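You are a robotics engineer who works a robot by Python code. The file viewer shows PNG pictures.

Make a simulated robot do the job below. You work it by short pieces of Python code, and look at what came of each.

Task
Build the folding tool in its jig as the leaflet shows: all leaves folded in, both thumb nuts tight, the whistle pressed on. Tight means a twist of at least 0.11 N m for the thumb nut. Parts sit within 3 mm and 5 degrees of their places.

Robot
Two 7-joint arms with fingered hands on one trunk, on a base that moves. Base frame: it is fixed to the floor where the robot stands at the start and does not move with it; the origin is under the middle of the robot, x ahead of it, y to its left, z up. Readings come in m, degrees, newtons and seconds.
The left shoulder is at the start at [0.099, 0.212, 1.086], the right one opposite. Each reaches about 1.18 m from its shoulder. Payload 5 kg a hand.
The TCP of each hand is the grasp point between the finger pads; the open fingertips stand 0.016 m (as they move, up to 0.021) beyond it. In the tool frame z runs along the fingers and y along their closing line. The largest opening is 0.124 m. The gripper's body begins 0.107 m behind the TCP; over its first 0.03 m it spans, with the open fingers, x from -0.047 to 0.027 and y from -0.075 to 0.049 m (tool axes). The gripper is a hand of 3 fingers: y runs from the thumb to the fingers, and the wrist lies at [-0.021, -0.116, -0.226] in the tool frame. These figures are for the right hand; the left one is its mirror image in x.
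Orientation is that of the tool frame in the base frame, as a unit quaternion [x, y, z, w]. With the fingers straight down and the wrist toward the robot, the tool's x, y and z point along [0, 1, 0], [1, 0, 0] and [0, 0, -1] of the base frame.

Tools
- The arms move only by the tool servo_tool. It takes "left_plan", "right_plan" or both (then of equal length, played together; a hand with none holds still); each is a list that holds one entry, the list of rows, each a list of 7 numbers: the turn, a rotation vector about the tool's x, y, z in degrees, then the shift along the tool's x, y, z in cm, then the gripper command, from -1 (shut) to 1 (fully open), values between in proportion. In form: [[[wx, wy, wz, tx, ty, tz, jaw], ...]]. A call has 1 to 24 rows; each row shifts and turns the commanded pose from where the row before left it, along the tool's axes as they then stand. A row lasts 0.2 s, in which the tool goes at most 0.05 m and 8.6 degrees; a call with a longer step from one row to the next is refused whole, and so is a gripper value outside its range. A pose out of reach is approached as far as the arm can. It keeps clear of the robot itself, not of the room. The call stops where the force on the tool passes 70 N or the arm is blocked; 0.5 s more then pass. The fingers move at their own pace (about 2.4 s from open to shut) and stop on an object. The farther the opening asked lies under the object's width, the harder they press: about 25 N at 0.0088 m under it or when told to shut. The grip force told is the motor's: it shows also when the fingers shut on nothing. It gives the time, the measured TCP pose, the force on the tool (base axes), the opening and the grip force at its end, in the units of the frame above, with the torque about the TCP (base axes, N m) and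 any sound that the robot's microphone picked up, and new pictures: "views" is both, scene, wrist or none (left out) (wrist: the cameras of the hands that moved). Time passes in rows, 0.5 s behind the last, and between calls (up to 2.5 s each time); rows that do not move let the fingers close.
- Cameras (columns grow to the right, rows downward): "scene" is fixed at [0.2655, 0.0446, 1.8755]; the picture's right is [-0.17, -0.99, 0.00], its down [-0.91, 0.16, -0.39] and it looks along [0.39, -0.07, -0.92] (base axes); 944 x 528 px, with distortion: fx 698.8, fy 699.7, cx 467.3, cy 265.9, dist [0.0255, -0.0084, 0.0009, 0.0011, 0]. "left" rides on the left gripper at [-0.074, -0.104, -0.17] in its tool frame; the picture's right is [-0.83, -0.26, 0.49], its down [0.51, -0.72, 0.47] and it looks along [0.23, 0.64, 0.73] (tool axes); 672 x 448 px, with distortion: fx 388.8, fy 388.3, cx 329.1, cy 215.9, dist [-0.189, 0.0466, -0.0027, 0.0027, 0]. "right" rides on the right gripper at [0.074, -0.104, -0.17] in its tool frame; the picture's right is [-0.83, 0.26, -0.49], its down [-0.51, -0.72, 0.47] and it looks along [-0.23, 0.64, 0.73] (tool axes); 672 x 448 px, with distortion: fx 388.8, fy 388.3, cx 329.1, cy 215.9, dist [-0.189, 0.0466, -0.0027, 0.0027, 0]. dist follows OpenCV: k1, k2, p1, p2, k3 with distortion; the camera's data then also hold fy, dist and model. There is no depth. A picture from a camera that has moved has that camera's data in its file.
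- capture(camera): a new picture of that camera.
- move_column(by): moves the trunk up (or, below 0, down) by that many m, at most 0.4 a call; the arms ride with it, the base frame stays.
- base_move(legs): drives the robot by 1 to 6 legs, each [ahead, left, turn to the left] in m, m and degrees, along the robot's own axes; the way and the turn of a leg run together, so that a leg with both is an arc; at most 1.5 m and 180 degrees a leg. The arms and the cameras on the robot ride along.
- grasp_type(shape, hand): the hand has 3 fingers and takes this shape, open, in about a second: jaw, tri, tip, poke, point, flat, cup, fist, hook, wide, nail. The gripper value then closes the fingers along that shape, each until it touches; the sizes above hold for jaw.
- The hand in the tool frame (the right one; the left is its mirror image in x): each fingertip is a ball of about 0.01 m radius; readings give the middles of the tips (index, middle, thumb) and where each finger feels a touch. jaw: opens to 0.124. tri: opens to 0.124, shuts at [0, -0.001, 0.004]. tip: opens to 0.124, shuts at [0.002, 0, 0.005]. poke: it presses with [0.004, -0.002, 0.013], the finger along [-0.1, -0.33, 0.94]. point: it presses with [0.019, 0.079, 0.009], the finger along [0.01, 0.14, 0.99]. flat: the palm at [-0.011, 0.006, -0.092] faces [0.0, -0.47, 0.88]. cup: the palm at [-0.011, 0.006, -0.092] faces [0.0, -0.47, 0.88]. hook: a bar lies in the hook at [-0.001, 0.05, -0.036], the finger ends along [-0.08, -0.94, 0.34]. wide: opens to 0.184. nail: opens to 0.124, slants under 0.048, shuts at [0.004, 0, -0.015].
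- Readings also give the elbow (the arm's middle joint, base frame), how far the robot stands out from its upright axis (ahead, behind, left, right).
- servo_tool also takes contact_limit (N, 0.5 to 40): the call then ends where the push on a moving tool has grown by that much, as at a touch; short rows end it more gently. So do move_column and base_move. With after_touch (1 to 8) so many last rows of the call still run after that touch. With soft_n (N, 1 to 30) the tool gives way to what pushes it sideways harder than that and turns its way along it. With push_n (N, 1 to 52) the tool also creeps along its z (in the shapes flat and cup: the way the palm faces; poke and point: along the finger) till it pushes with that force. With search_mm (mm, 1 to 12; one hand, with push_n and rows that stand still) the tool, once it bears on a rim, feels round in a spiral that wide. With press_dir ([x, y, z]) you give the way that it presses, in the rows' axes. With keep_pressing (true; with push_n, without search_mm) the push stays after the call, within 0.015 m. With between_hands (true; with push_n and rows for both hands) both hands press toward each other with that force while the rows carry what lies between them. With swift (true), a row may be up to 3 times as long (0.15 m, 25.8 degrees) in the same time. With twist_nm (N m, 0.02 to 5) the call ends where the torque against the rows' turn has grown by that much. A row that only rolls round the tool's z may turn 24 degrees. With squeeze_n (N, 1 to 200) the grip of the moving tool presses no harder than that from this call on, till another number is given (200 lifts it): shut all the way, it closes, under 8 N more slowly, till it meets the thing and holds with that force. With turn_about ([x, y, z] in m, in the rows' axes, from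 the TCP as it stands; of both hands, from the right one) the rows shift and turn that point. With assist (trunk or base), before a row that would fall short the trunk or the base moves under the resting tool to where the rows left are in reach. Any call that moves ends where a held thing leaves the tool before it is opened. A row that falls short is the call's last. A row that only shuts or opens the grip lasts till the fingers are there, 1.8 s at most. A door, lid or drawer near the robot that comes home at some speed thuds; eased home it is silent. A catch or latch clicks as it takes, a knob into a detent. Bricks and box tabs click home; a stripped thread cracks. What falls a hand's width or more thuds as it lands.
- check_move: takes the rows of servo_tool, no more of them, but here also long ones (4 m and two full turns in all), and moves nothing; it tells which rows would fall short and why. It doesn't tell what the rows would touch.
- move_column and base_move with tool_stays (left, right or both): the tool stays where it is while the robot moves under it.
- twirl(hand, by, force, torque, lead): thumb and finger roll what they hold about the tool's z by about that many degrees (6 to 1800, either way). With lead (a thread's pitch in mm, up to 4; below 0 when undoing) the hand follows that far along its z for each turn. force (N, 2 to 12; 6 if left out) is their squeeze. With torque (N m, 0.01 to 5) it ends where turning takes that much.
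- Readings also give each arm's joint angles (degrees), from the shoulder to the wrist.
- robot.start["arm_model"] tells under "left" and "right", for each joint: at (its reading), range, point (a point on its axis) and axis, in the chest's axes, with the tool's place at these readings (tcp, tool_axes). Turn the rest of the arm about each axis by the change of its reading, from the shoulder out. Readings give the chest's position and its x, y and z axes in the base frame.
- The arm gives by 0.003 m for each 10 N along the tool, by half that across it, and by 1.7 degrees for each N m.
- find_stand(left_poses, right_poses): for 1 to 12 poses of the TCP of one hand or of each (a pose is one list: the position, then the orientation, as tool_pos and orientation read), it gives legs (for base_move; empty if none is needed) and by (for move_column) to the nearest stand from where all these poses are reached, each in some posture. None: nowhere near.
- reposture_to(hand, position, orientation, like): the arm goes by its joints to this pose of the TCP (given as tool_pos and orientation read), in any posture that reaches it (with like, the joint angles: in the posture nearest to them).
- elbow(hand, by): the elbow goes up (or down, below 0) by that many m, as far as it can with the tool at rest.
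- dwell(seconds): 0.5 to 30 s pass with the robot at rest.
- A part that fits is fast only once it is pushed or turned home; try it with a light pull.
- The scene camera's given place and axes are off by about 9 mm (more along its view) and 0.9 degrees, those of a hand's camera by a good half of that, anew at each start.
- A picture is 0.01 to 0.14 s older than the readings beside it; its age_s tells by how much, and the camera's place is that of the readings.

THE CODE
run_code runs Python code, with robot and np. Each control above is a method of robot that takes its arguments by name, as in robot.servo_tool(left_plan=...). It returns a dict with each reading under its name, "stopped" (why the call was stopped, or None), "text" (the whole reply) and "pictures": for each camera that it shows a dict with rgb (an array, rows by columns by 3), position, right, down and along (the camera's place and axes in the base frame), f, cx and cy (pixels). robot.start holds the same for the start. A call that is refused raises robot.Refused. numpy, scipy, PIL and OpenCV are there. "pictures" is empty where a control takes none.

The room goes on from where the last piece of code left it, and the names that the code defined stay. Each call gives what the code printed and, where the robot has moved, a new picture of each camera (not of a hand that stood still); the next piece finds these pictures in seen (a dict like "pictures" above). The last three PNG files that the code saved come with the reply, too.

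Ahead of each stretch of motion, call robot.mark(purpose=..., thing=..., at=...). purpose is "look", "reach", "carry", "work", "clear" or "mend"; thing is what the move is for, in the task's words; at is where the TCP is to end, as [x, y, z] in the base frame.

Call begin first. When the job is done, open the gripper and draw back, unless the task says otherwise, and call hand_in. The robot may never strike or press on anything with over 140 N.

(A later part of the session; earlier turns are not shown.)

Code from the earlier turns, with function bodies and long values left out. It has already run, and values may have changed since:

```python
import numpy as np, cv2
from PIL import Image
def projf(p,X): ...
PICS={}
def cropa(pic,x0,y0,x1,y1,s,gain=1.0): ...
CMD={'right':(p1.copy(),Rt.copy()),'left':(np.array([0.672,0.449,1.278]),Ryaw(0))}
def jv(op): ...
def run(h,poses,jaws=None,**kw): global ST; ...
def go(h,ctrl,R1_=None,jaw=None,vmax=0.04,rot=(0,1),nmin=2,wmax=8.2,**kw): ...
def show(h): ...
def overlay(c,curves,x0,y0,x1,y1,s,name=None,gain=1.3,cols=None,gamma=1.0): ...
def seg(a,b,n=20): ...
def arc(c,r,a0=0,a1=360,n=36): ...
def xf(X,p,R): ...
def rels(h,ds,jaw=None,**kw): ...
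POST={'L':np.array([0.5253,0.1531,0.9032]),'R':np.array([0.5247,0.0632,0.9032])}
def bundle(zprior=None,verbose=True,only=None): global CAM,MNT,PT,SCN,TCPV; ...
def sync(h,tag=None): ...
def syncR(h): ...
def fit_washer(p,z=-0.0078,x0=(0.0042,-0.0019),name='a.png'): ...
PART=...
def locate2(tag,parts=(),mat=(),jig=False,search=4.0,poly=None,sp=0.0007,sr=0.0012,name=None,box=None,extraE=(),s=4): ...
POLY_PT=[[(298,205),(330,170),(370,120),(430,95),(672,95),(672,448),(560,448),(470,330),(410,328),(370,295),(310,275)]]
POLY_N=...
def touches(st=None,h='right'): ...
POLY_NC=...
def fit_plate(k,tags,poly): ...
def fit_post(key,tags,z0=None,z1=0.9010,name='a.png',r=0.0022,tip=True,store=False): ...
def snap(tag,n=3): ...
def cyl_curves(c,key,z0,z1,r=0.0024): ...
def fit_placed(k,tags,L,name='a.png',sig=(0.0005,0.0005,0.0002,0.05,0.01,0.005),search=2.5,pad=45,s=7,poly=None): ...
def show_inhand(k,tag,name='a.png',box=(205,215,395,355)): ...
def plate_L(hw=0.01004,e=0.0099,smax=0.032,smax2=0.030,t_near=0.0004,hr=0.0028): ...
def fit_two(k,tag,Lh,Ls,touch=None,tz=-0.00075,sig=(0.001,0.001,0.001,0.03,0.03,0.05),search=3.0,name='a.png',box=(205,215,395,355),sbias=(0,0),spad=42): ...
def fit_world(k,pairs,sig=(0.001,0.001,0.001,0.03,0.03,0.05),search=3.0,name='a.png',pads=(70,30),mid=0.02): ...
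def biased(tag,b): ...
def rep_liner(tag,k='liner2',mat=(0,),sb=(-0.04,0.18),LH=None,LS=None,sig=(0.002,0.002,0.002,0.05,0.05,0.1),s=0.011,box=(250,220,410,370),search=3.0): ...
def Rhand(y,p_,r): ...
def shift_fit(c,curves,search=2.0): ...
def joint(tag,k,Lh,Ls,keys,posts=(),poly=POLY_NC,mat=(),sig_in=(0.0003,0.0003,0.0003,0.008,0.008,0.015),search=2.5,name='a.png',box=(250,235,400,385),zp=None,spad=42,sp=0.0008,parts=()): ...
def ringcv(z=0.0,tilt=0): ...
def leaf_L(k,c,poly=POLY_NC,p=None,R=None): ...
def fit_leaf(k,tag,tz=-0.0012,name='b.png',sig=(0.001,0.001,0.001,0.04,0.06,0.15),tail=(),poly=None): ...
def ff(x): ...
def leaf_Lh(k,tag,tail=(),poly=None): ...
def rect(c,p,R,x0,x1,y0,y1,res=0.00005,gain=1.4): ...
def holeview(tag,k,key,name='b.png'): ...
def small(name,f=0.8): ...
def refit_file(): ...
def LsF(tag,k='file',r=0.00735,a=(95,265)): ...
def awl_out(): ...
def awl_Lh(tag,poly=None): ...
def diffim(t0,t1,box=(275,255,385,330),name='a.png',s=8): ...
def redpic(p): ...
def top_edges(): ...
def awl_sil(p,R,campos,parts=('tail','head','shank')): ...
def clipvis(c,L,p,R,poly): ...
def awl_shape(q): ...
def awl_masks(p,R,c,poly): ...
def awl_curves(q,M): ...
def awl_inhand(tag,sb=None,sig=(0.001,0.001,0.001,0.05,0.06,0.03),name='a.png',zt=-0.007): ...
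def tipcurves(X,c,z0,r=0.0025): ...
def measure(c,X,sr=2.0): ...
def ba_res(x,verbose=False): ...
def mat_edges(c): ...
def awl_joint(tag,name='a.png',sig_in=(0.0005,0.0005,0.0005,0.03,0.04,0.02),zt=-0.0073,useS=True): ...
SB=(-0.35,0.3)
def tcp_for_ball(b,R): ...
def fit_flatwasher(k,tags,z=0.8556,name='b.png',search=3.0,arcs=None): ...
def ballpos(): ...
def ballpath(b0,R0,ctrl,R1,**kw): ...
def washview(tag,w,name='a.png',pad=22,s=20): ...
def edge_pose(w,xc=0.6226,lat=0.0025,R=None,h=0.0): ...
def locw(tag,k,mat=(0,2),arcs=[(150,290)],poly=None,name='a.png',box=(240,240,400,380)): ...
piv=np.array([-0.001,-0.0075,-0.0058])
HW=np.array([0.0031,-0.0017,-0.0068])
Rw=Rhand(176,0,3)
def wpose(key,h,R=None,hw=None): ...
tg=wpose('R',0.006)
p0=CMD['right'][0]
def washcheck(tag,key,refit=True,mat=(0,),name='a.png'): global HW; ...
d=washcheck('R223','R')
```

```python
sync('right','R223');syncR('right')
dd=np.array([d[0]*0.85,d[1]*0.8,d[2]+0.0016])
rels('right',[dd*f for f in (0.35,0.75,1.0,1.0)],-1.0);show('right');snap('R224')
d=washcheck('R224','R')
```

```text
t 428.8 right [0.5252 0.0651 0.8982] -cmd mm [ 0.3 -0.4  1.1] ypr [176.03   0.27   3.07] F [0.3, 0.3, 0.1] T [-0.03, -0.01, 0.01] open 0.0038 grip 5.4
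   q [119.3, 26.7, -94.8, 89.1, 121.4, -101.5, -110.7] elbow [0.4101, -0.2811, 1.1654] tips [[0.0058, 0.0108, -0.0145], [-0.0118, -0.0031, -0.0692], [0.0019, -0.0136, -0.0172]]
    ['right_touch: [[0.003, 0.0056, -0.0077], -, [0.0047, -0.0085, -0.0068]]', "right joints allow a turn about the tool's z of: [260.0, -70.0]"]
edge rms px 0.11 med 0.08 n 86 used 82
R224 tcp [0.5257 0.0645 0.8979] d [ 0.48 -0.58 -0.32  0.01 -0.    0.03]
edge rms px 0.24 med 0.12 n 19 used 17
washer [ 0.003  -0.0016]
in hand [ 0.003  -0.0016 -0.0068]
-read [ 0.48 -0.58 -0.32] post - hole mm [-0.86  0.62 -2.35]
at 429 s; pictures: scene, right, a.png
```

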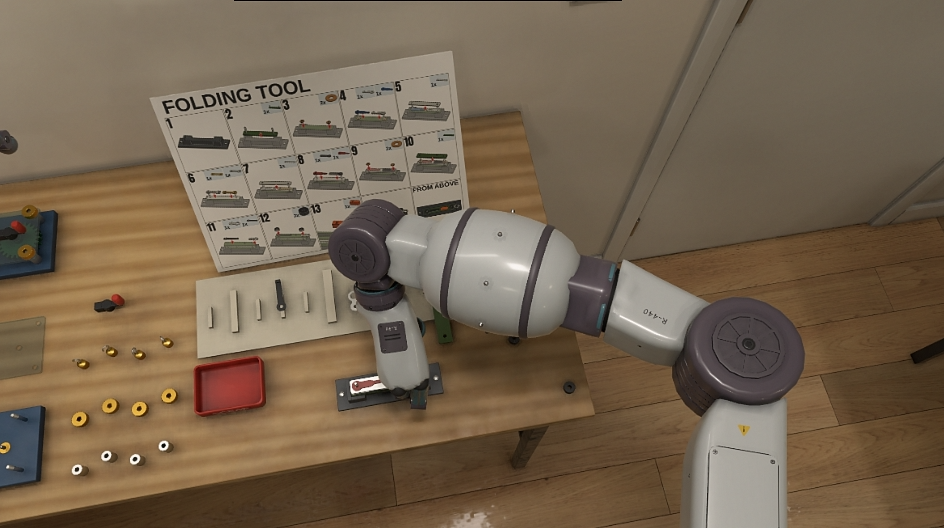

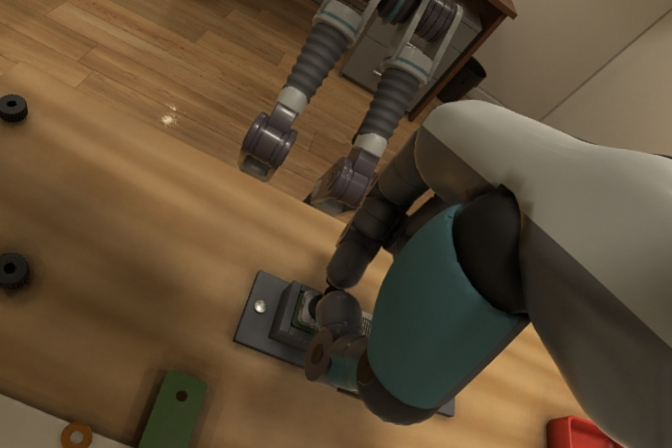

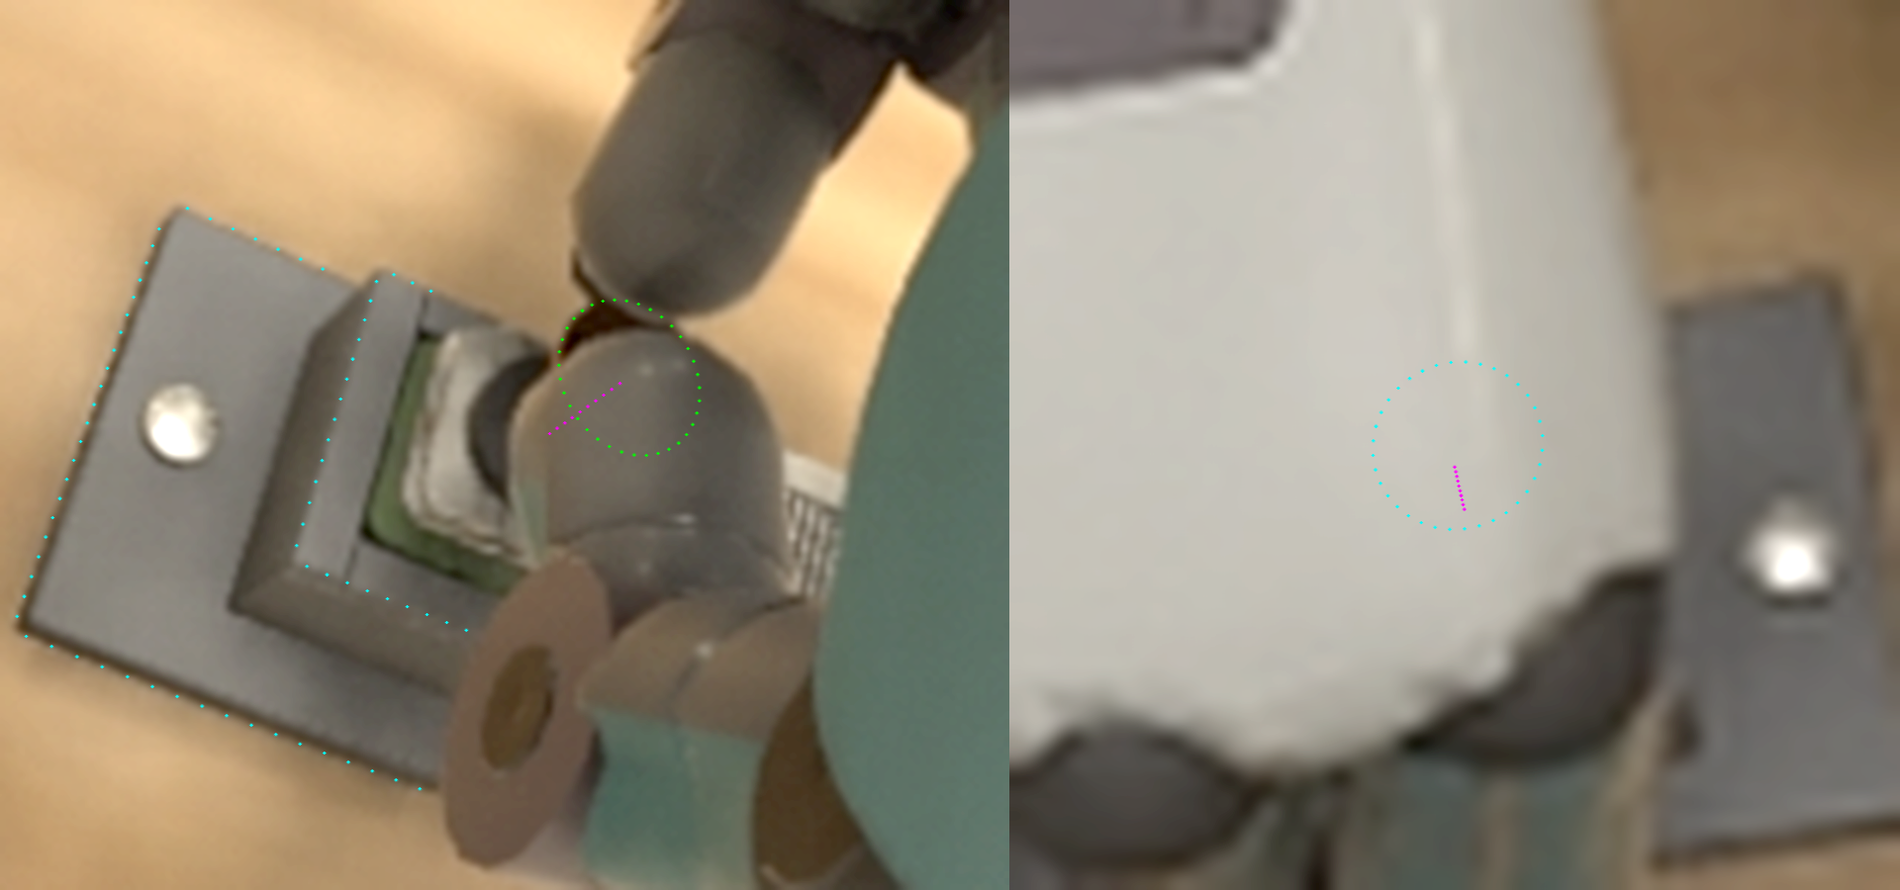

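```python
sync('right','R224')
dx,dy=d[0]*0.85,d[1]*0.7
rels('right',[(dx*0.7,dy*0.7,-0.0005),(dx,dy,-0.0012),(dx,dy,-0.002),(dx,dy,-0.003),(dx,dy,-0.004),(dx,dy,-0.005),(dx,dy,-0.006)],-1.0,contact_limit=1.5);show('right');snap('R225')
d=washcheck('R225','R')
```

```text
t 430.6 right [0.5249 0.0653 0.8926] -cmd mm [-0.1  0.3  0.7] ypr [176.03   0.27   3.07] F [-0.3, -0.2, 0.6] T [0.02, 0.0, -0.01] open 0.0038 grip 4.3
   q [118.8, 26.7, -94.8, 89.0, 120.9, -101.3, -110.9] elbow [0.409, -0.2837, 1.1609] tips [[0.0058, 0.0108, -0.0145], [-0.0118, -0.0031, -0.0692], [0.0019, -0.0136, -0.0172]]
    ['right_touch: [[0.0032, 0.0054, -0.0068], -, [0.0042, -0.0082, -0.0068]]', "right joints allow a turn about the tool's z of: [260.0, -70.0]"]
edge rms px 0.11 med 0.07 n 84 used 80
R225 tcp [0.5259 0.0644 0.892 ] d [ 1.   -0.89 -0.56  0.   -0.    0.03]
edge rms px 0.22 med 0.09 n 19 used 15
washer [ 0.0029 -0.0013]
in hand [ 0.0029 -0.0013 -0.0068]
-read [ 1.   -0.89 -0.56] post - hole mm [-1.07  0.73  3.49]
at 431 s; pictures: scene, right, a.png
```

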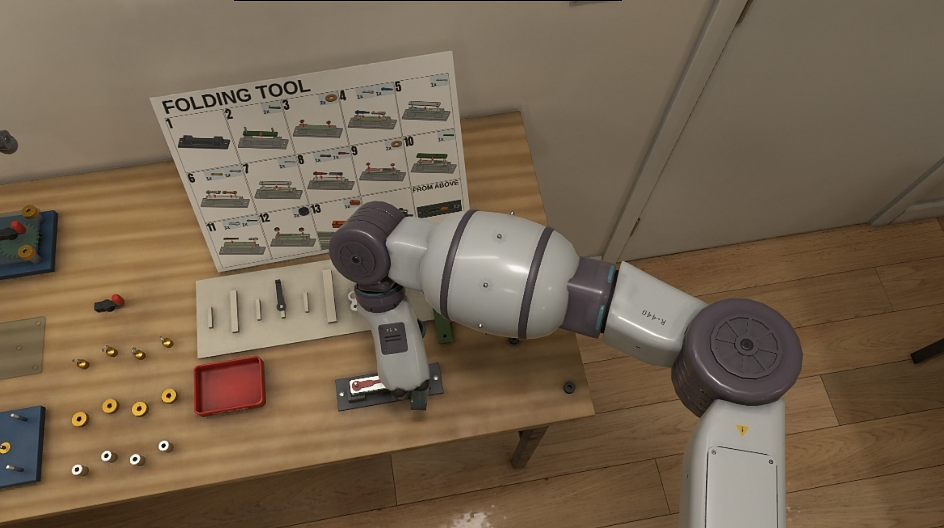

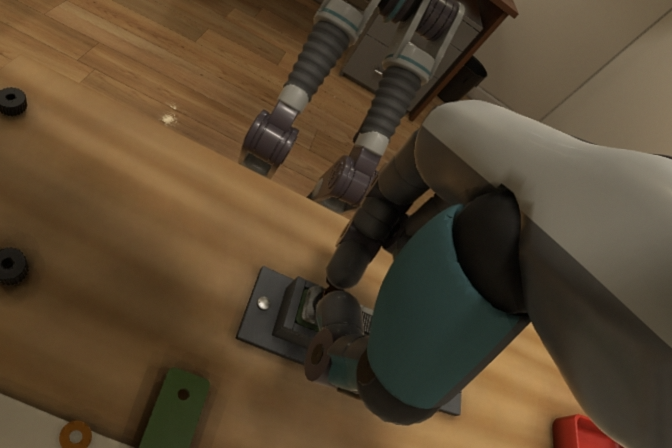

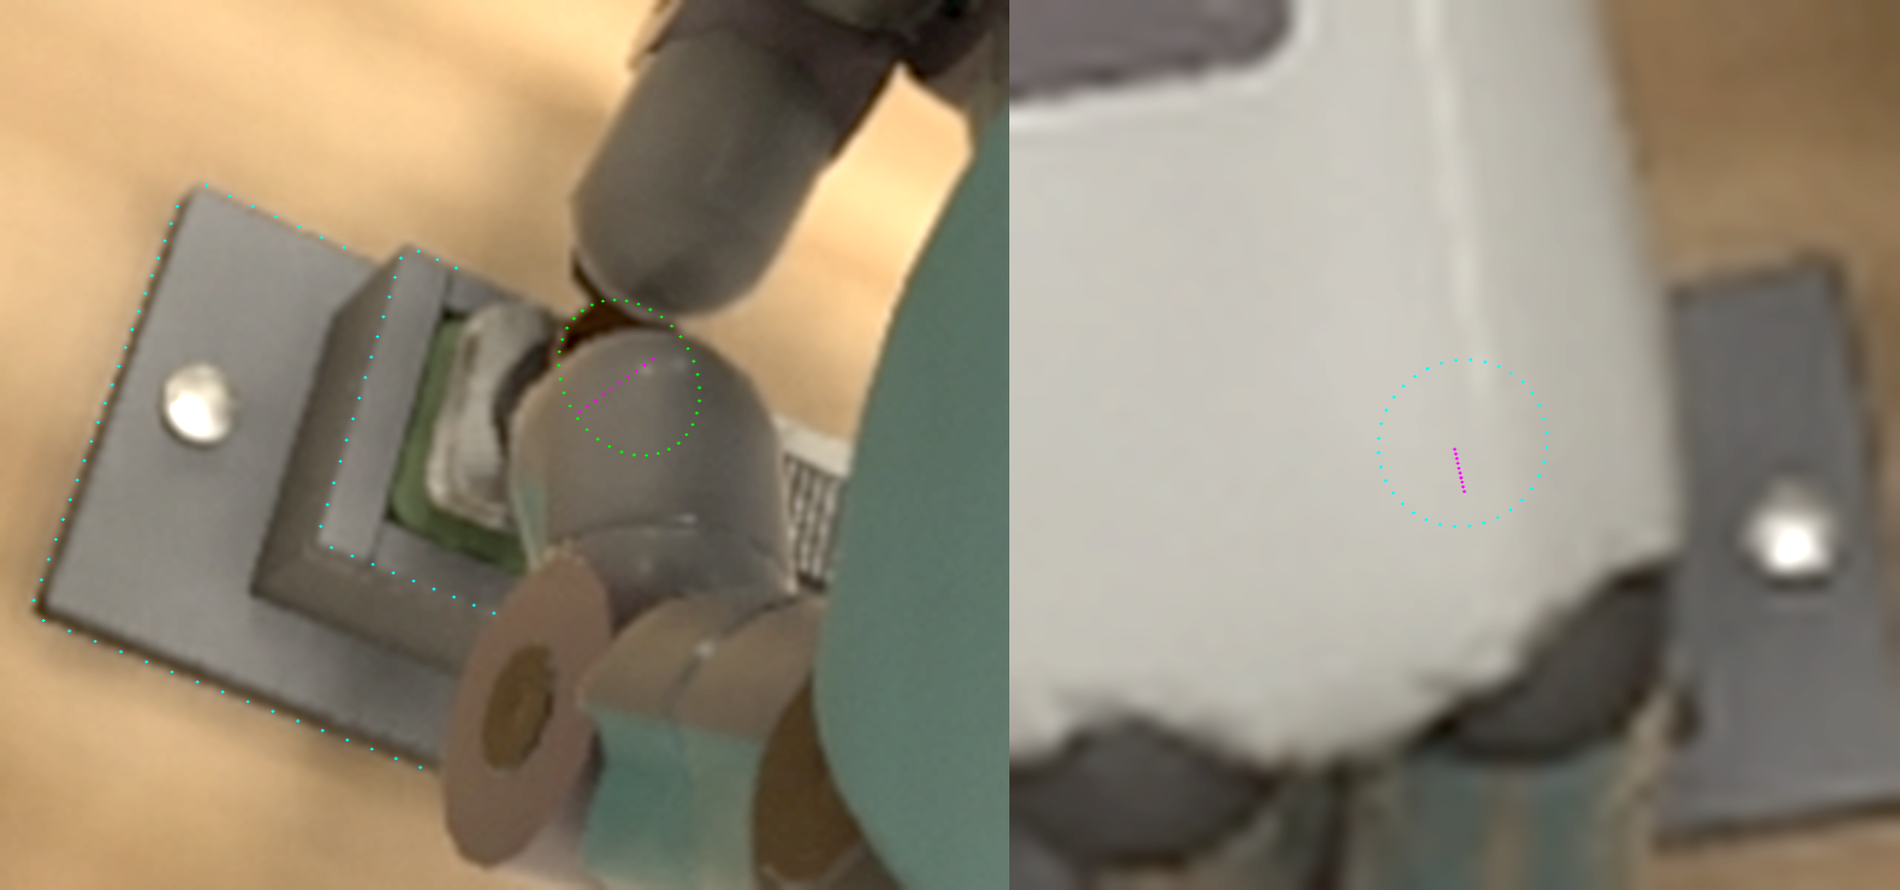

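```python
sync('right')
robot.mark(purpose='clear',thing='washer',at=np.round(CMD['right'][0]+[0,0,0.018],4).tolist())
rels('right',[(0,0,0),(0,0,0),(0,0,0.003),(0,0,0.010),(0,0,0.018)],jv(0.019));show('right');snap('R226')
Image.fromarray((255*(cropa(PICS['R226'],230,235,400,385,6,1.7)/255.)**0.7).astype(np.uint8)).save('a.png')
```

```text
t 433.1 right [0.5244 0.0646 0.9093] -cmd mm [-0.5 -0.7 -1.3] ypr [176.03   0.27   3.07] F [0.3, -0.3, 0.5] T [0.0, 0.0, 0.0] open 0.0192 grip 0.1
   q [119.5, 26.9, -93.8, 89.5, 121.7, -102.3, -109.9] elbow [0.4089, -0.2851, 1.1684] tips [[0.0049, 0.0195, -0.0144], [-0.0117, -0.0041, -0.0574], [0.003, -0.0212, -0.0163]]
    ["right joints allow a turn about the tool's z of: [260.0, -70.0]"]
at 433 s; pictures: scene, right, a.png
```

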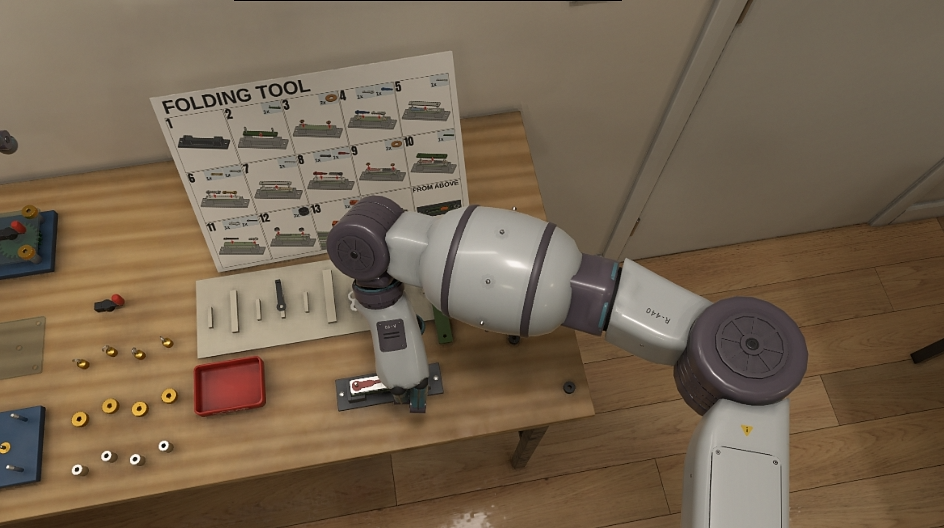

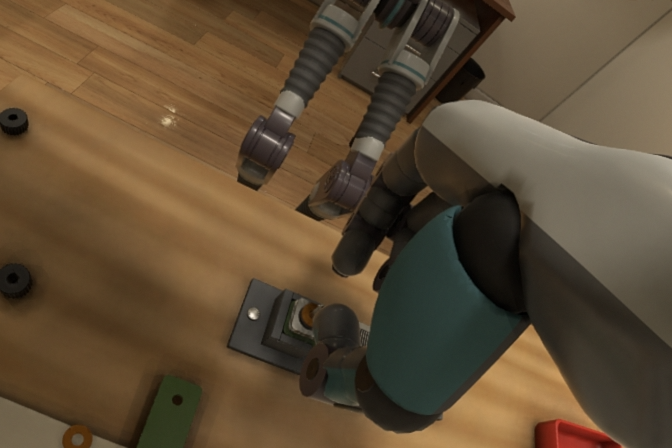

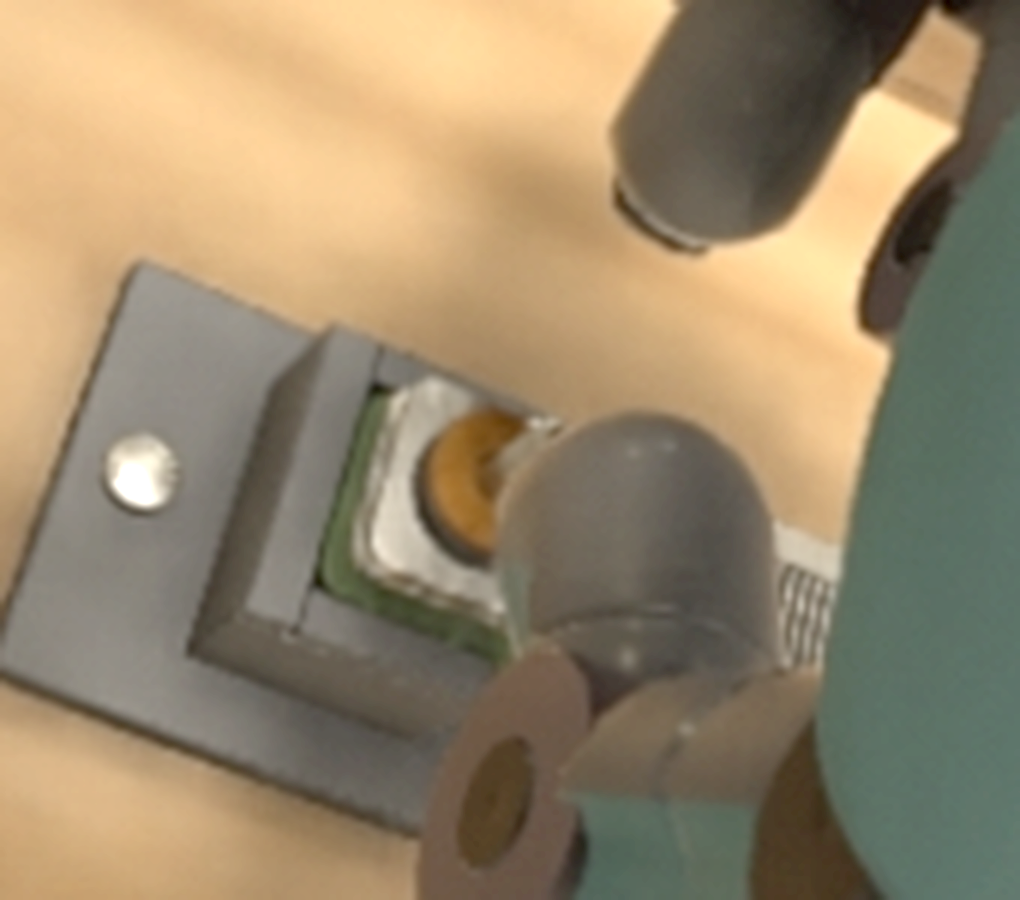

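```python
Rp=Rhand(180,7,4)
tg=edge_pose(PART['wb']['p'],xc=0.6238,lat=0.0025,R=Rp,h=0.007);print(tg)
robot.mark(purpose='reach',thing='washer',at=np.round(tg-[0,0,0.007],4).tolist())
sync('right');p0=CMD['right'][0]
go('right',[p0+[0.02,-0.02,0.008],tg+[0,0,0.04],tg],Rp,jaw=jv(0.0155),vmax=0.025,rot=(0.1,0.8))
show('right');snap('R227')
tp,tR=locw('R227','wb',arcs=[(150,290)],mat=(0,2),box=(160,200,400,400))
overlay(CAM['R227'],[arc(PART['wb']['p'],0.007),arc(PART['wb']['p'],0.0026,n=12)],300,255,370,325,14,'b.png',gain=2.0,gamma=0.7)
```

```text
[ 0.6236 -0.0234  0.8547]
t 435.5 right [ 0.6259 -0.0228  0.8546] -cmd mm [ 2.3  0.6 -0.1] ypr [179.99   6.81   3.9 ] F [-0.9, -0.3, 0.0] T [-0.01, 0.01, -0.03] open 0.0148 grip 0.1
   q [118.6, 28.3, -97.0, 77.7, 110.5, -103.6, -128.1] elbow [0.4031, -0.2931, 1.157] tips [[0.005, 0.0179, -0.0143], [-0.0133, -0.0034, -0.0565], [0.0033, -0.0192, -0.0155]]
    ["right joints allow a turn about the tool's z of: [280.0, -50.0]"]
edge rms px 0.12 med 0.10 n 50 used 50
R227 tcp [ 0.6257 -0.0233  0.855 ] d [-0.23 -0.55  0.38 -0.01  0.01  0.02]
edge rms px 0.13 med 0.10 n 14 used 14
wb [ 0.6251 -0.0266  0.8556]
washer in tool [ 3.33  0.52 -0.46]
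at 435 s; pictures: scene, right, a.png, b.png
```

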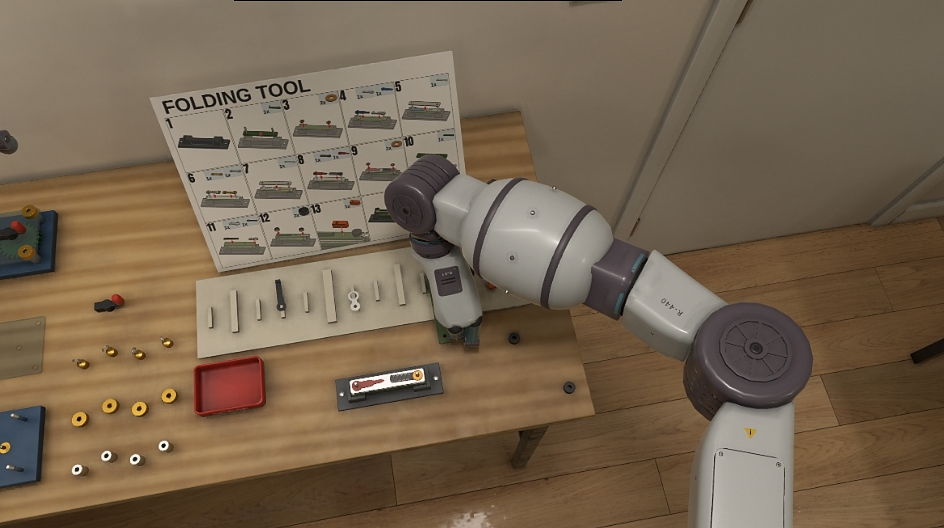

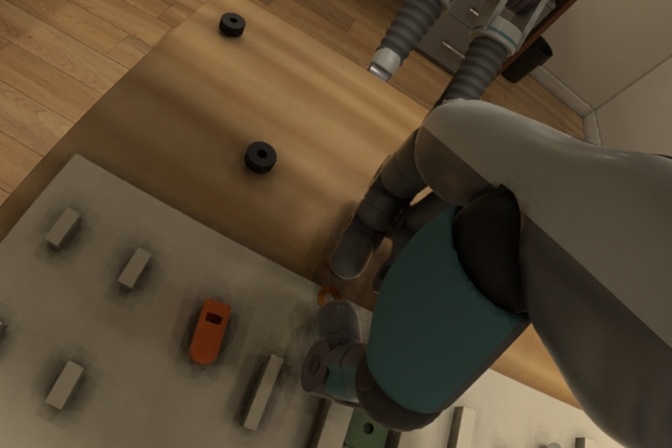

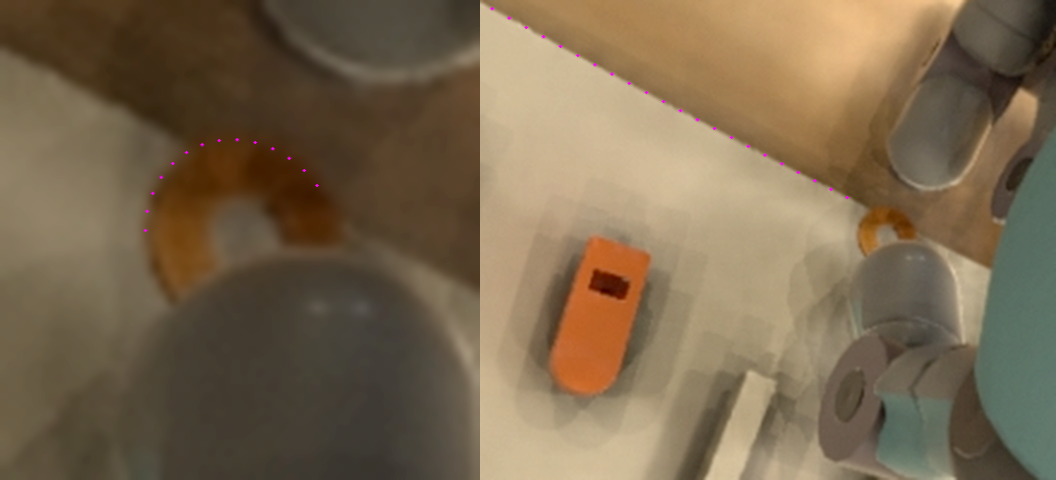

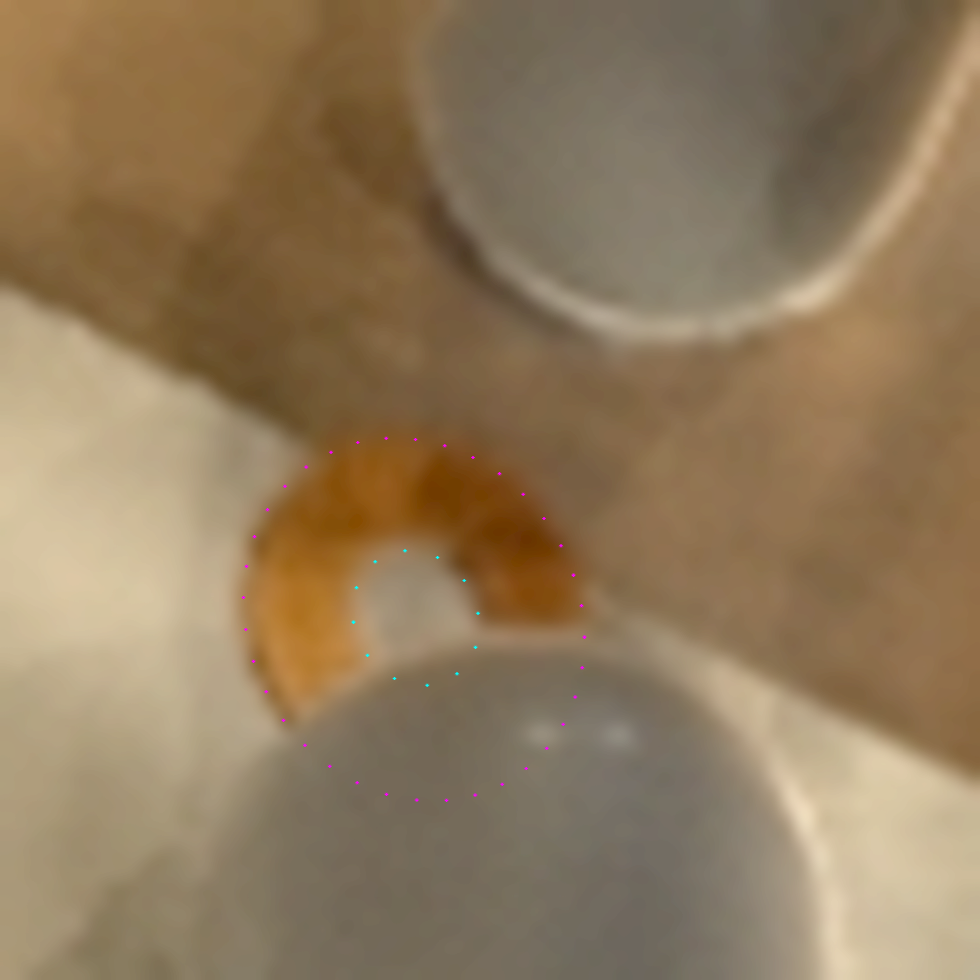

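```python
sync('right','R227')
tg=edge_pose(PART['wb']['p'],xc=0.6238,lat=0.0025,R=Rp);d=tg-CMD['right'][0];d[:2]*=0.8;print(tg,d)
ds=[np.r_[d[:2]*f,z] for f,z in ((0.5,-0.0015),(0.9,-0.0035),(1,-0.0052),(1,d[2]+0.001),(1,d[2]),(1,d[2]-0.001),(1,d[2]-0.002))]
rels('right',ds,contact_limit=1.5);show('right');snap('R228')
tp,tR=locw('R228','wb',arcs=[(150,330)],box=(160,200,400,400))
print([None if t is None else np.round(tp+tR@t,4) for t in touches()])
overlay(CAM['R228'],[arc(PART['wb']['p'],0.007),arc(PART['wb']['p'],0.0026,n=12)],300,255,370,325,14,'b.png',gain=2.0,gamma=0.7)
```

```text
[ 0.6236 -0.0246  0.8477] [-0.0016 -0.001  -0.0073]
!! stopped in row 7 (right hand): the force on the tool changed by as much as was asked; the commanded pose now lies on the row's line, as far along as the tool got []
t 437.4 right [ 0.6232 -0.0245  0.8494] -cmd mm [-0.8 -0.2  3.7] ypr [179.99   6.98   3.9 ] F [0.0, -0.5, 0.2] T [-0.01, -0.01, -0.04] open 0.0149 grip 0.0
   q [118.1, 28.6, -97.0, 78.3, 110.0, -103.1, -127.8] elbow [0.4013, -0.2954, 1.1543] tips [[0.005, 0.0179, -0.0143], [-0.0133, -0.0034, -0.0565], [0.0033, -0.0192, -0.0155]]
    ['right_touch: [-, -, [-0.002, -0.0112, -0.0064]]', "right joints allow a turn about the tool's z of: [280.0, -50.0]", "stopped in row 7 (right hand): the force on the tool changed by as much as was asked; the commanded pose now lies on the row's line, as far along as the tool got"]
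edge rms px 0.11 med 0.05 n 49 used 49
R228 tcp [ 0.6228 -0.0234  0.849 ] d [-0.36  1.07 -0.4   0.01  0.01  0.02]
edge rms px 0.16 med 0.13 n 18 used 15
wb [ 0.625  -0.026   0.8556]
washer in tool [ 3.04 -2.91 -6.1 ]
[None, None, array([ 0.6332, -0.021 ,  0.8566])]
at 437 s; pictures: scene, right, a.png, b.png
```

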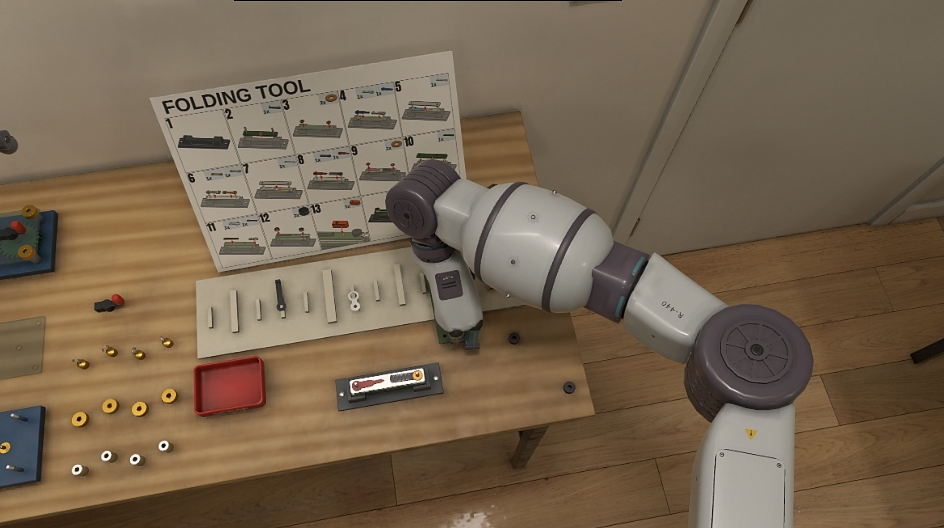

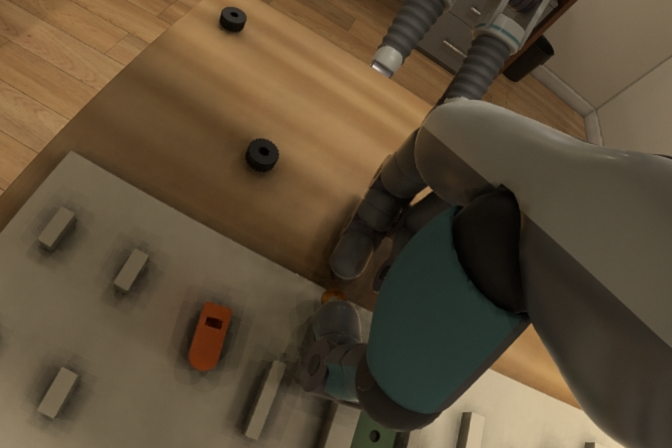

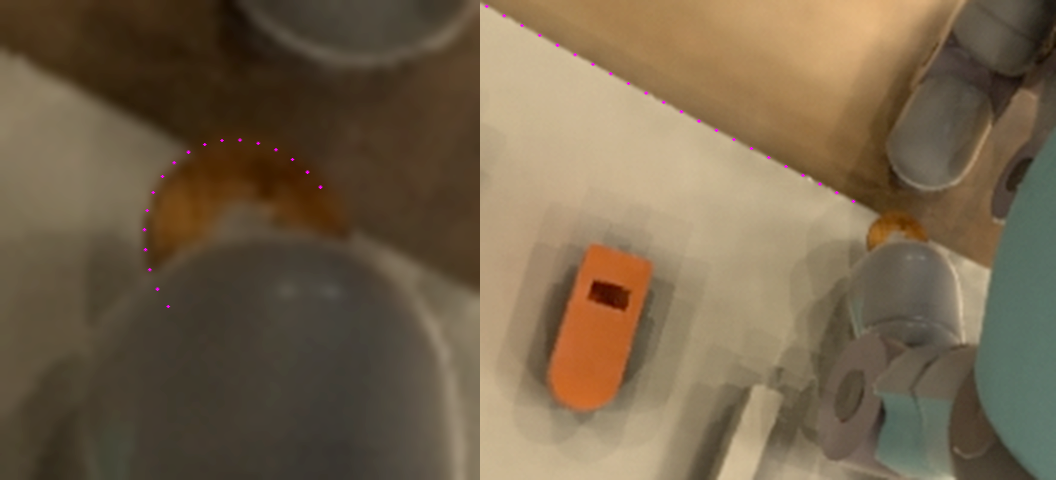

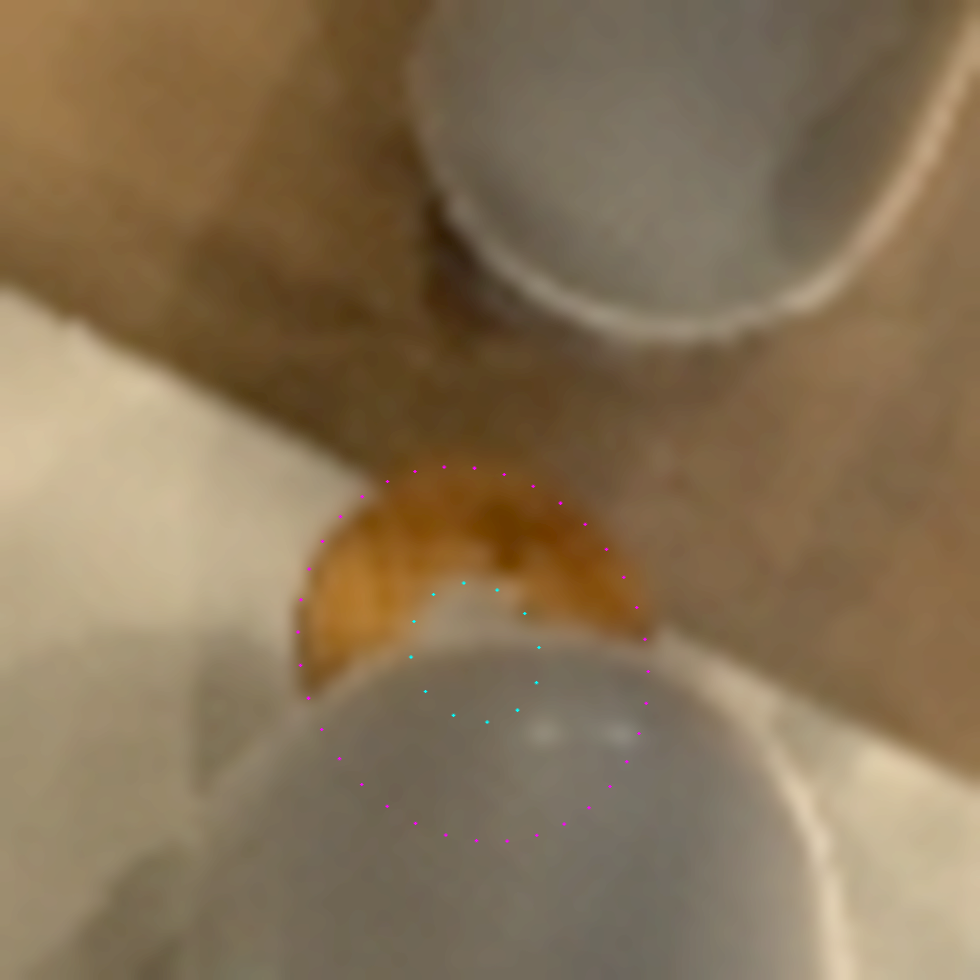

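```python
sync('right');p0,R0_=CMD['right'];pw=p0+R0_@piv
poses=[(p0,R0_)]
for f in (0.4,0.8,1.0,1.0,1.0,1.0):
    R=Rhand(180,7+2.0*f,4);poses.append((pw+[0.0006*f,-0.0003*f,0]-R@piv,R))
run('right',poses,[jv(0.0155)]*3+[jv(0.0115)]*3,push_n=1.5,squeeze_n=2);show('right');snap('R229')
PART['wb']['p']=np.array([0.6225,-0.026,0.8556])
tp,tR=locw('R229','wb',arcs=[(95,290)],box=(160,200,400,400))
print([None if t is None else np.round(tp+tR@t,4) for t in touches()])
overlay(CAM['R229'],[arc(PART['wb']['p'],0.007),arc(PART['wb']['p'],0.0026,n=12)],300,255,370,325,14,'b.png',gain=2.0,gamma=0.7)
```

```text
t 438.9 right [ 0.6236 -0.0257  0.8478] -cmd mm [-0.4 -0.9 -1.4] ypr [-179.93    8.68    4.15] F [-0.4, 0.1, 1.7] T [-0.01, 0.0, -0.02] open 0.0136 grip 2.2
   q [118.2, 29.1, -97.0, 79.5, 108.6, -102.0, -127.1] elbow [0.3965, -0.3025, 1.153] tips [[0.0046, 0.0169, -0.0146], [-0.0125, -0.0047, -0.0609], [0.0039, -0.017, -0.0174]]
    ['left_mean force: [-0.1, -0.1, -0.18]', 'right_mean force: [-0.07, 0.39, 1.0]', 'right_touch: [-, -, [-0.0017, -0.009, -0.0064]]', "right joints allow a turn about the tool's z of: [280.0, -60.0]"]
edge rms px 0.13 med 0.10 n 49 used 49
R229 tcp [ 0.6238 -0.025   0.8474] d [ 0.16  0.71 -0.43 -0.02  0.01 -0.04]
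edge rms px 0.17 med 0.19 n 19 used 15
wb [ 0.6249 -0.0269  0.8556]
washer in tool [ 2.45 -2.41 -7.8 ]
[None, None, array([ 0.6317, -0.0228,  0.8549])]
at 439 s; pictures: scene, a.png, b.png
```

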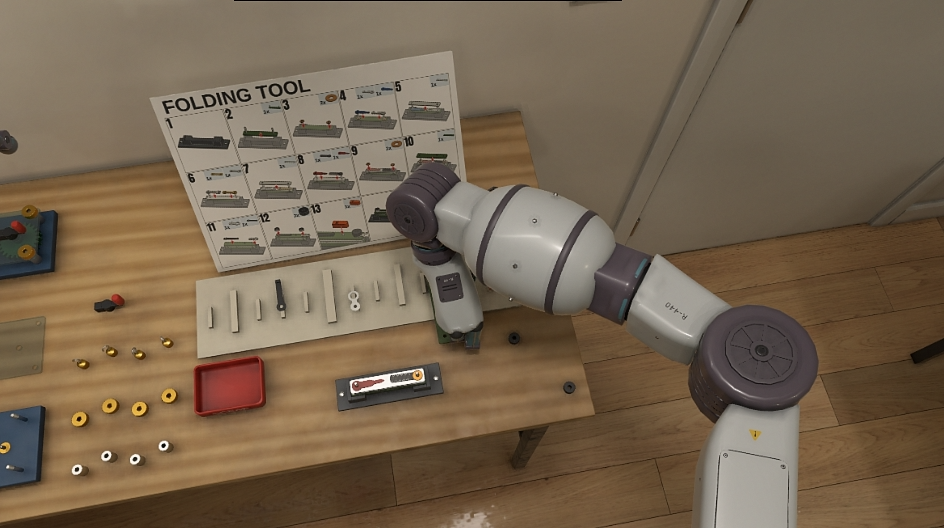

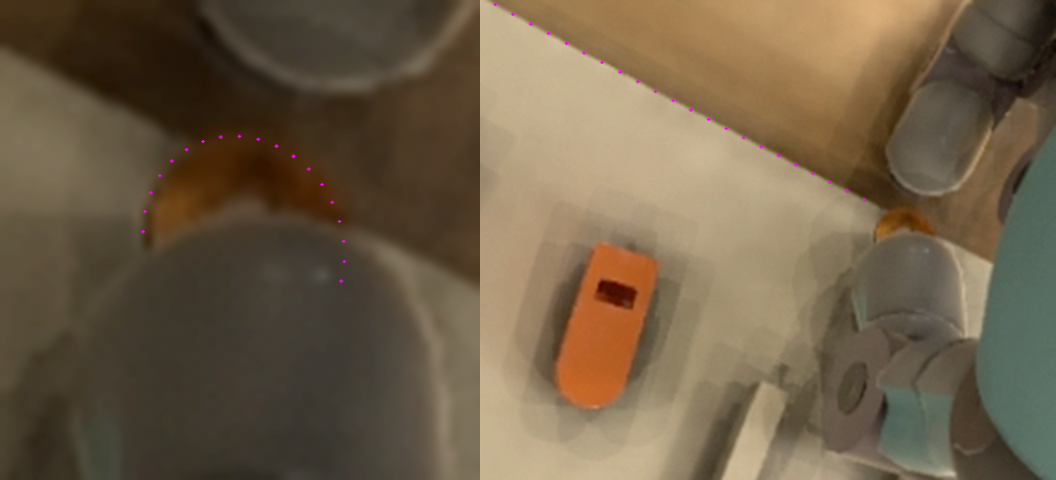

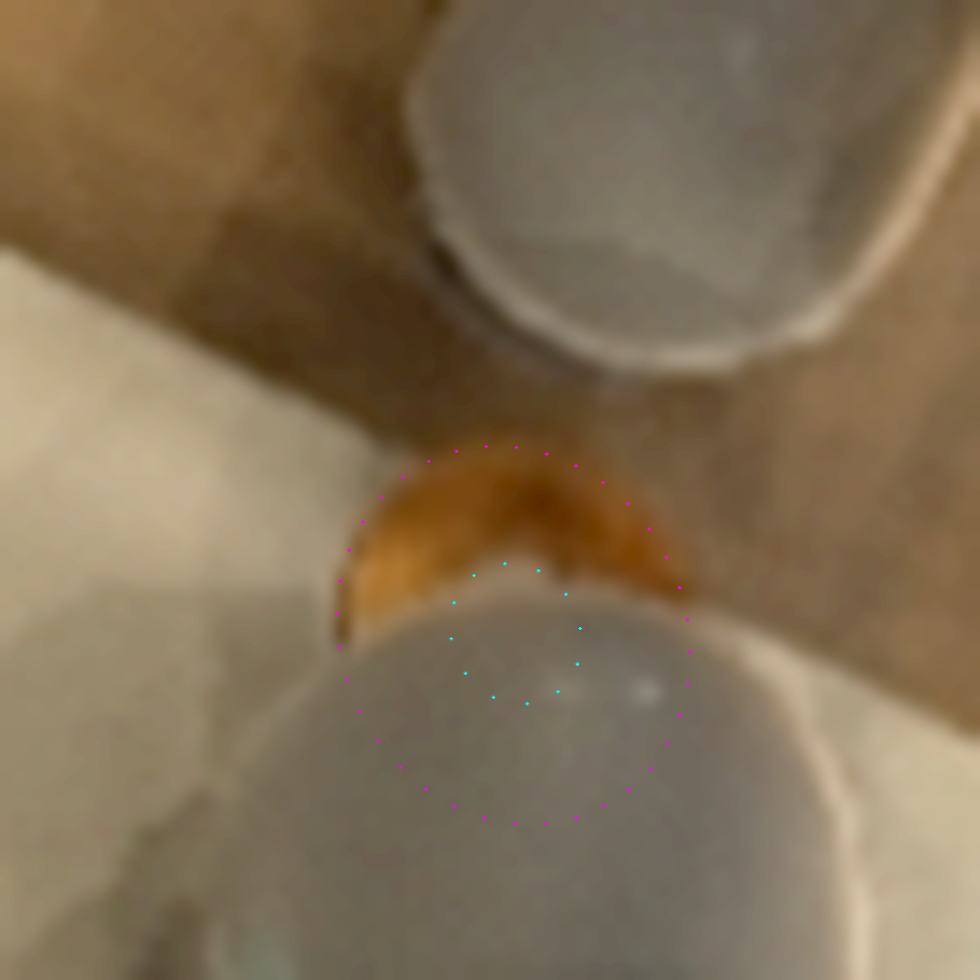

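```python
sync('right');p0,R0_=CMD['right'];pw=p0+R0_@piv
poses=[(p0,R0_)]
for f in (0.3,0.7,1.0,1.0,1.0,1.0,1.0):
    R=Rhand(180,9+1.2*f,4);poses.append((pw+[-0.0012*f,0,0]-R@piv,R))
run('right',poses,-1.0,push_n=1.5,squeeze_n=2);show('right');snap('R230')
tp,tR,E=locate2('R230',mat=(0,2),poly=POLY_N+[projf(CAM['R229'],arc(PART['wb']['p'],0.011,n=12))])
print([None if t is None else np.round(tp+tR@t,4) for t in touches()])
Image.fromarray(np.hstack([(255*(cropa(PICS[t],300,255,370,325,9,g)/255.)**0.7).astype(np.uint8) for t,g in (('R229',2.0),('R230',2.0),('R220',2.2))])).save('b.png')
```

```text
t 440.5 right [ 0.6226 -0.0251  0.8472] -cmd mm [ 0.1  0.6 -0.5] ypr [179.63  10.17   4.12] F [-0.5, -0.7, -0.1] T [-0.03, -0.01, -0.01] open 0.0121 grip 2.4
   q [118.3, 29.8, -96.8, 81.1, 107.7, -100.8, -126.0] elbow [0.3987, -0.3054, 1.1544] tips [[0.0055, 0.0154, -0.0146], [-0.0123, -0.0041, -0.0624], [0.0029, -0.016, -0.017]]
    ['left_mean force: [-0.19, -0.11, 0.06]', 'right_mean force: [0.04, -0.23, 0.25]', "right joints allow a turn about the tool's z of: [280.0, -60.0]"]
edge rms px 0.12 med 0.08 n 49 used 49
R230 tcp [ 0.6226 -0.0247  0.847 ] d [ 0.05  0.37 -0.21 -0.    0.01  0.01]
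[None, None, None]
at 441 s; pictures: scene, b.png
```

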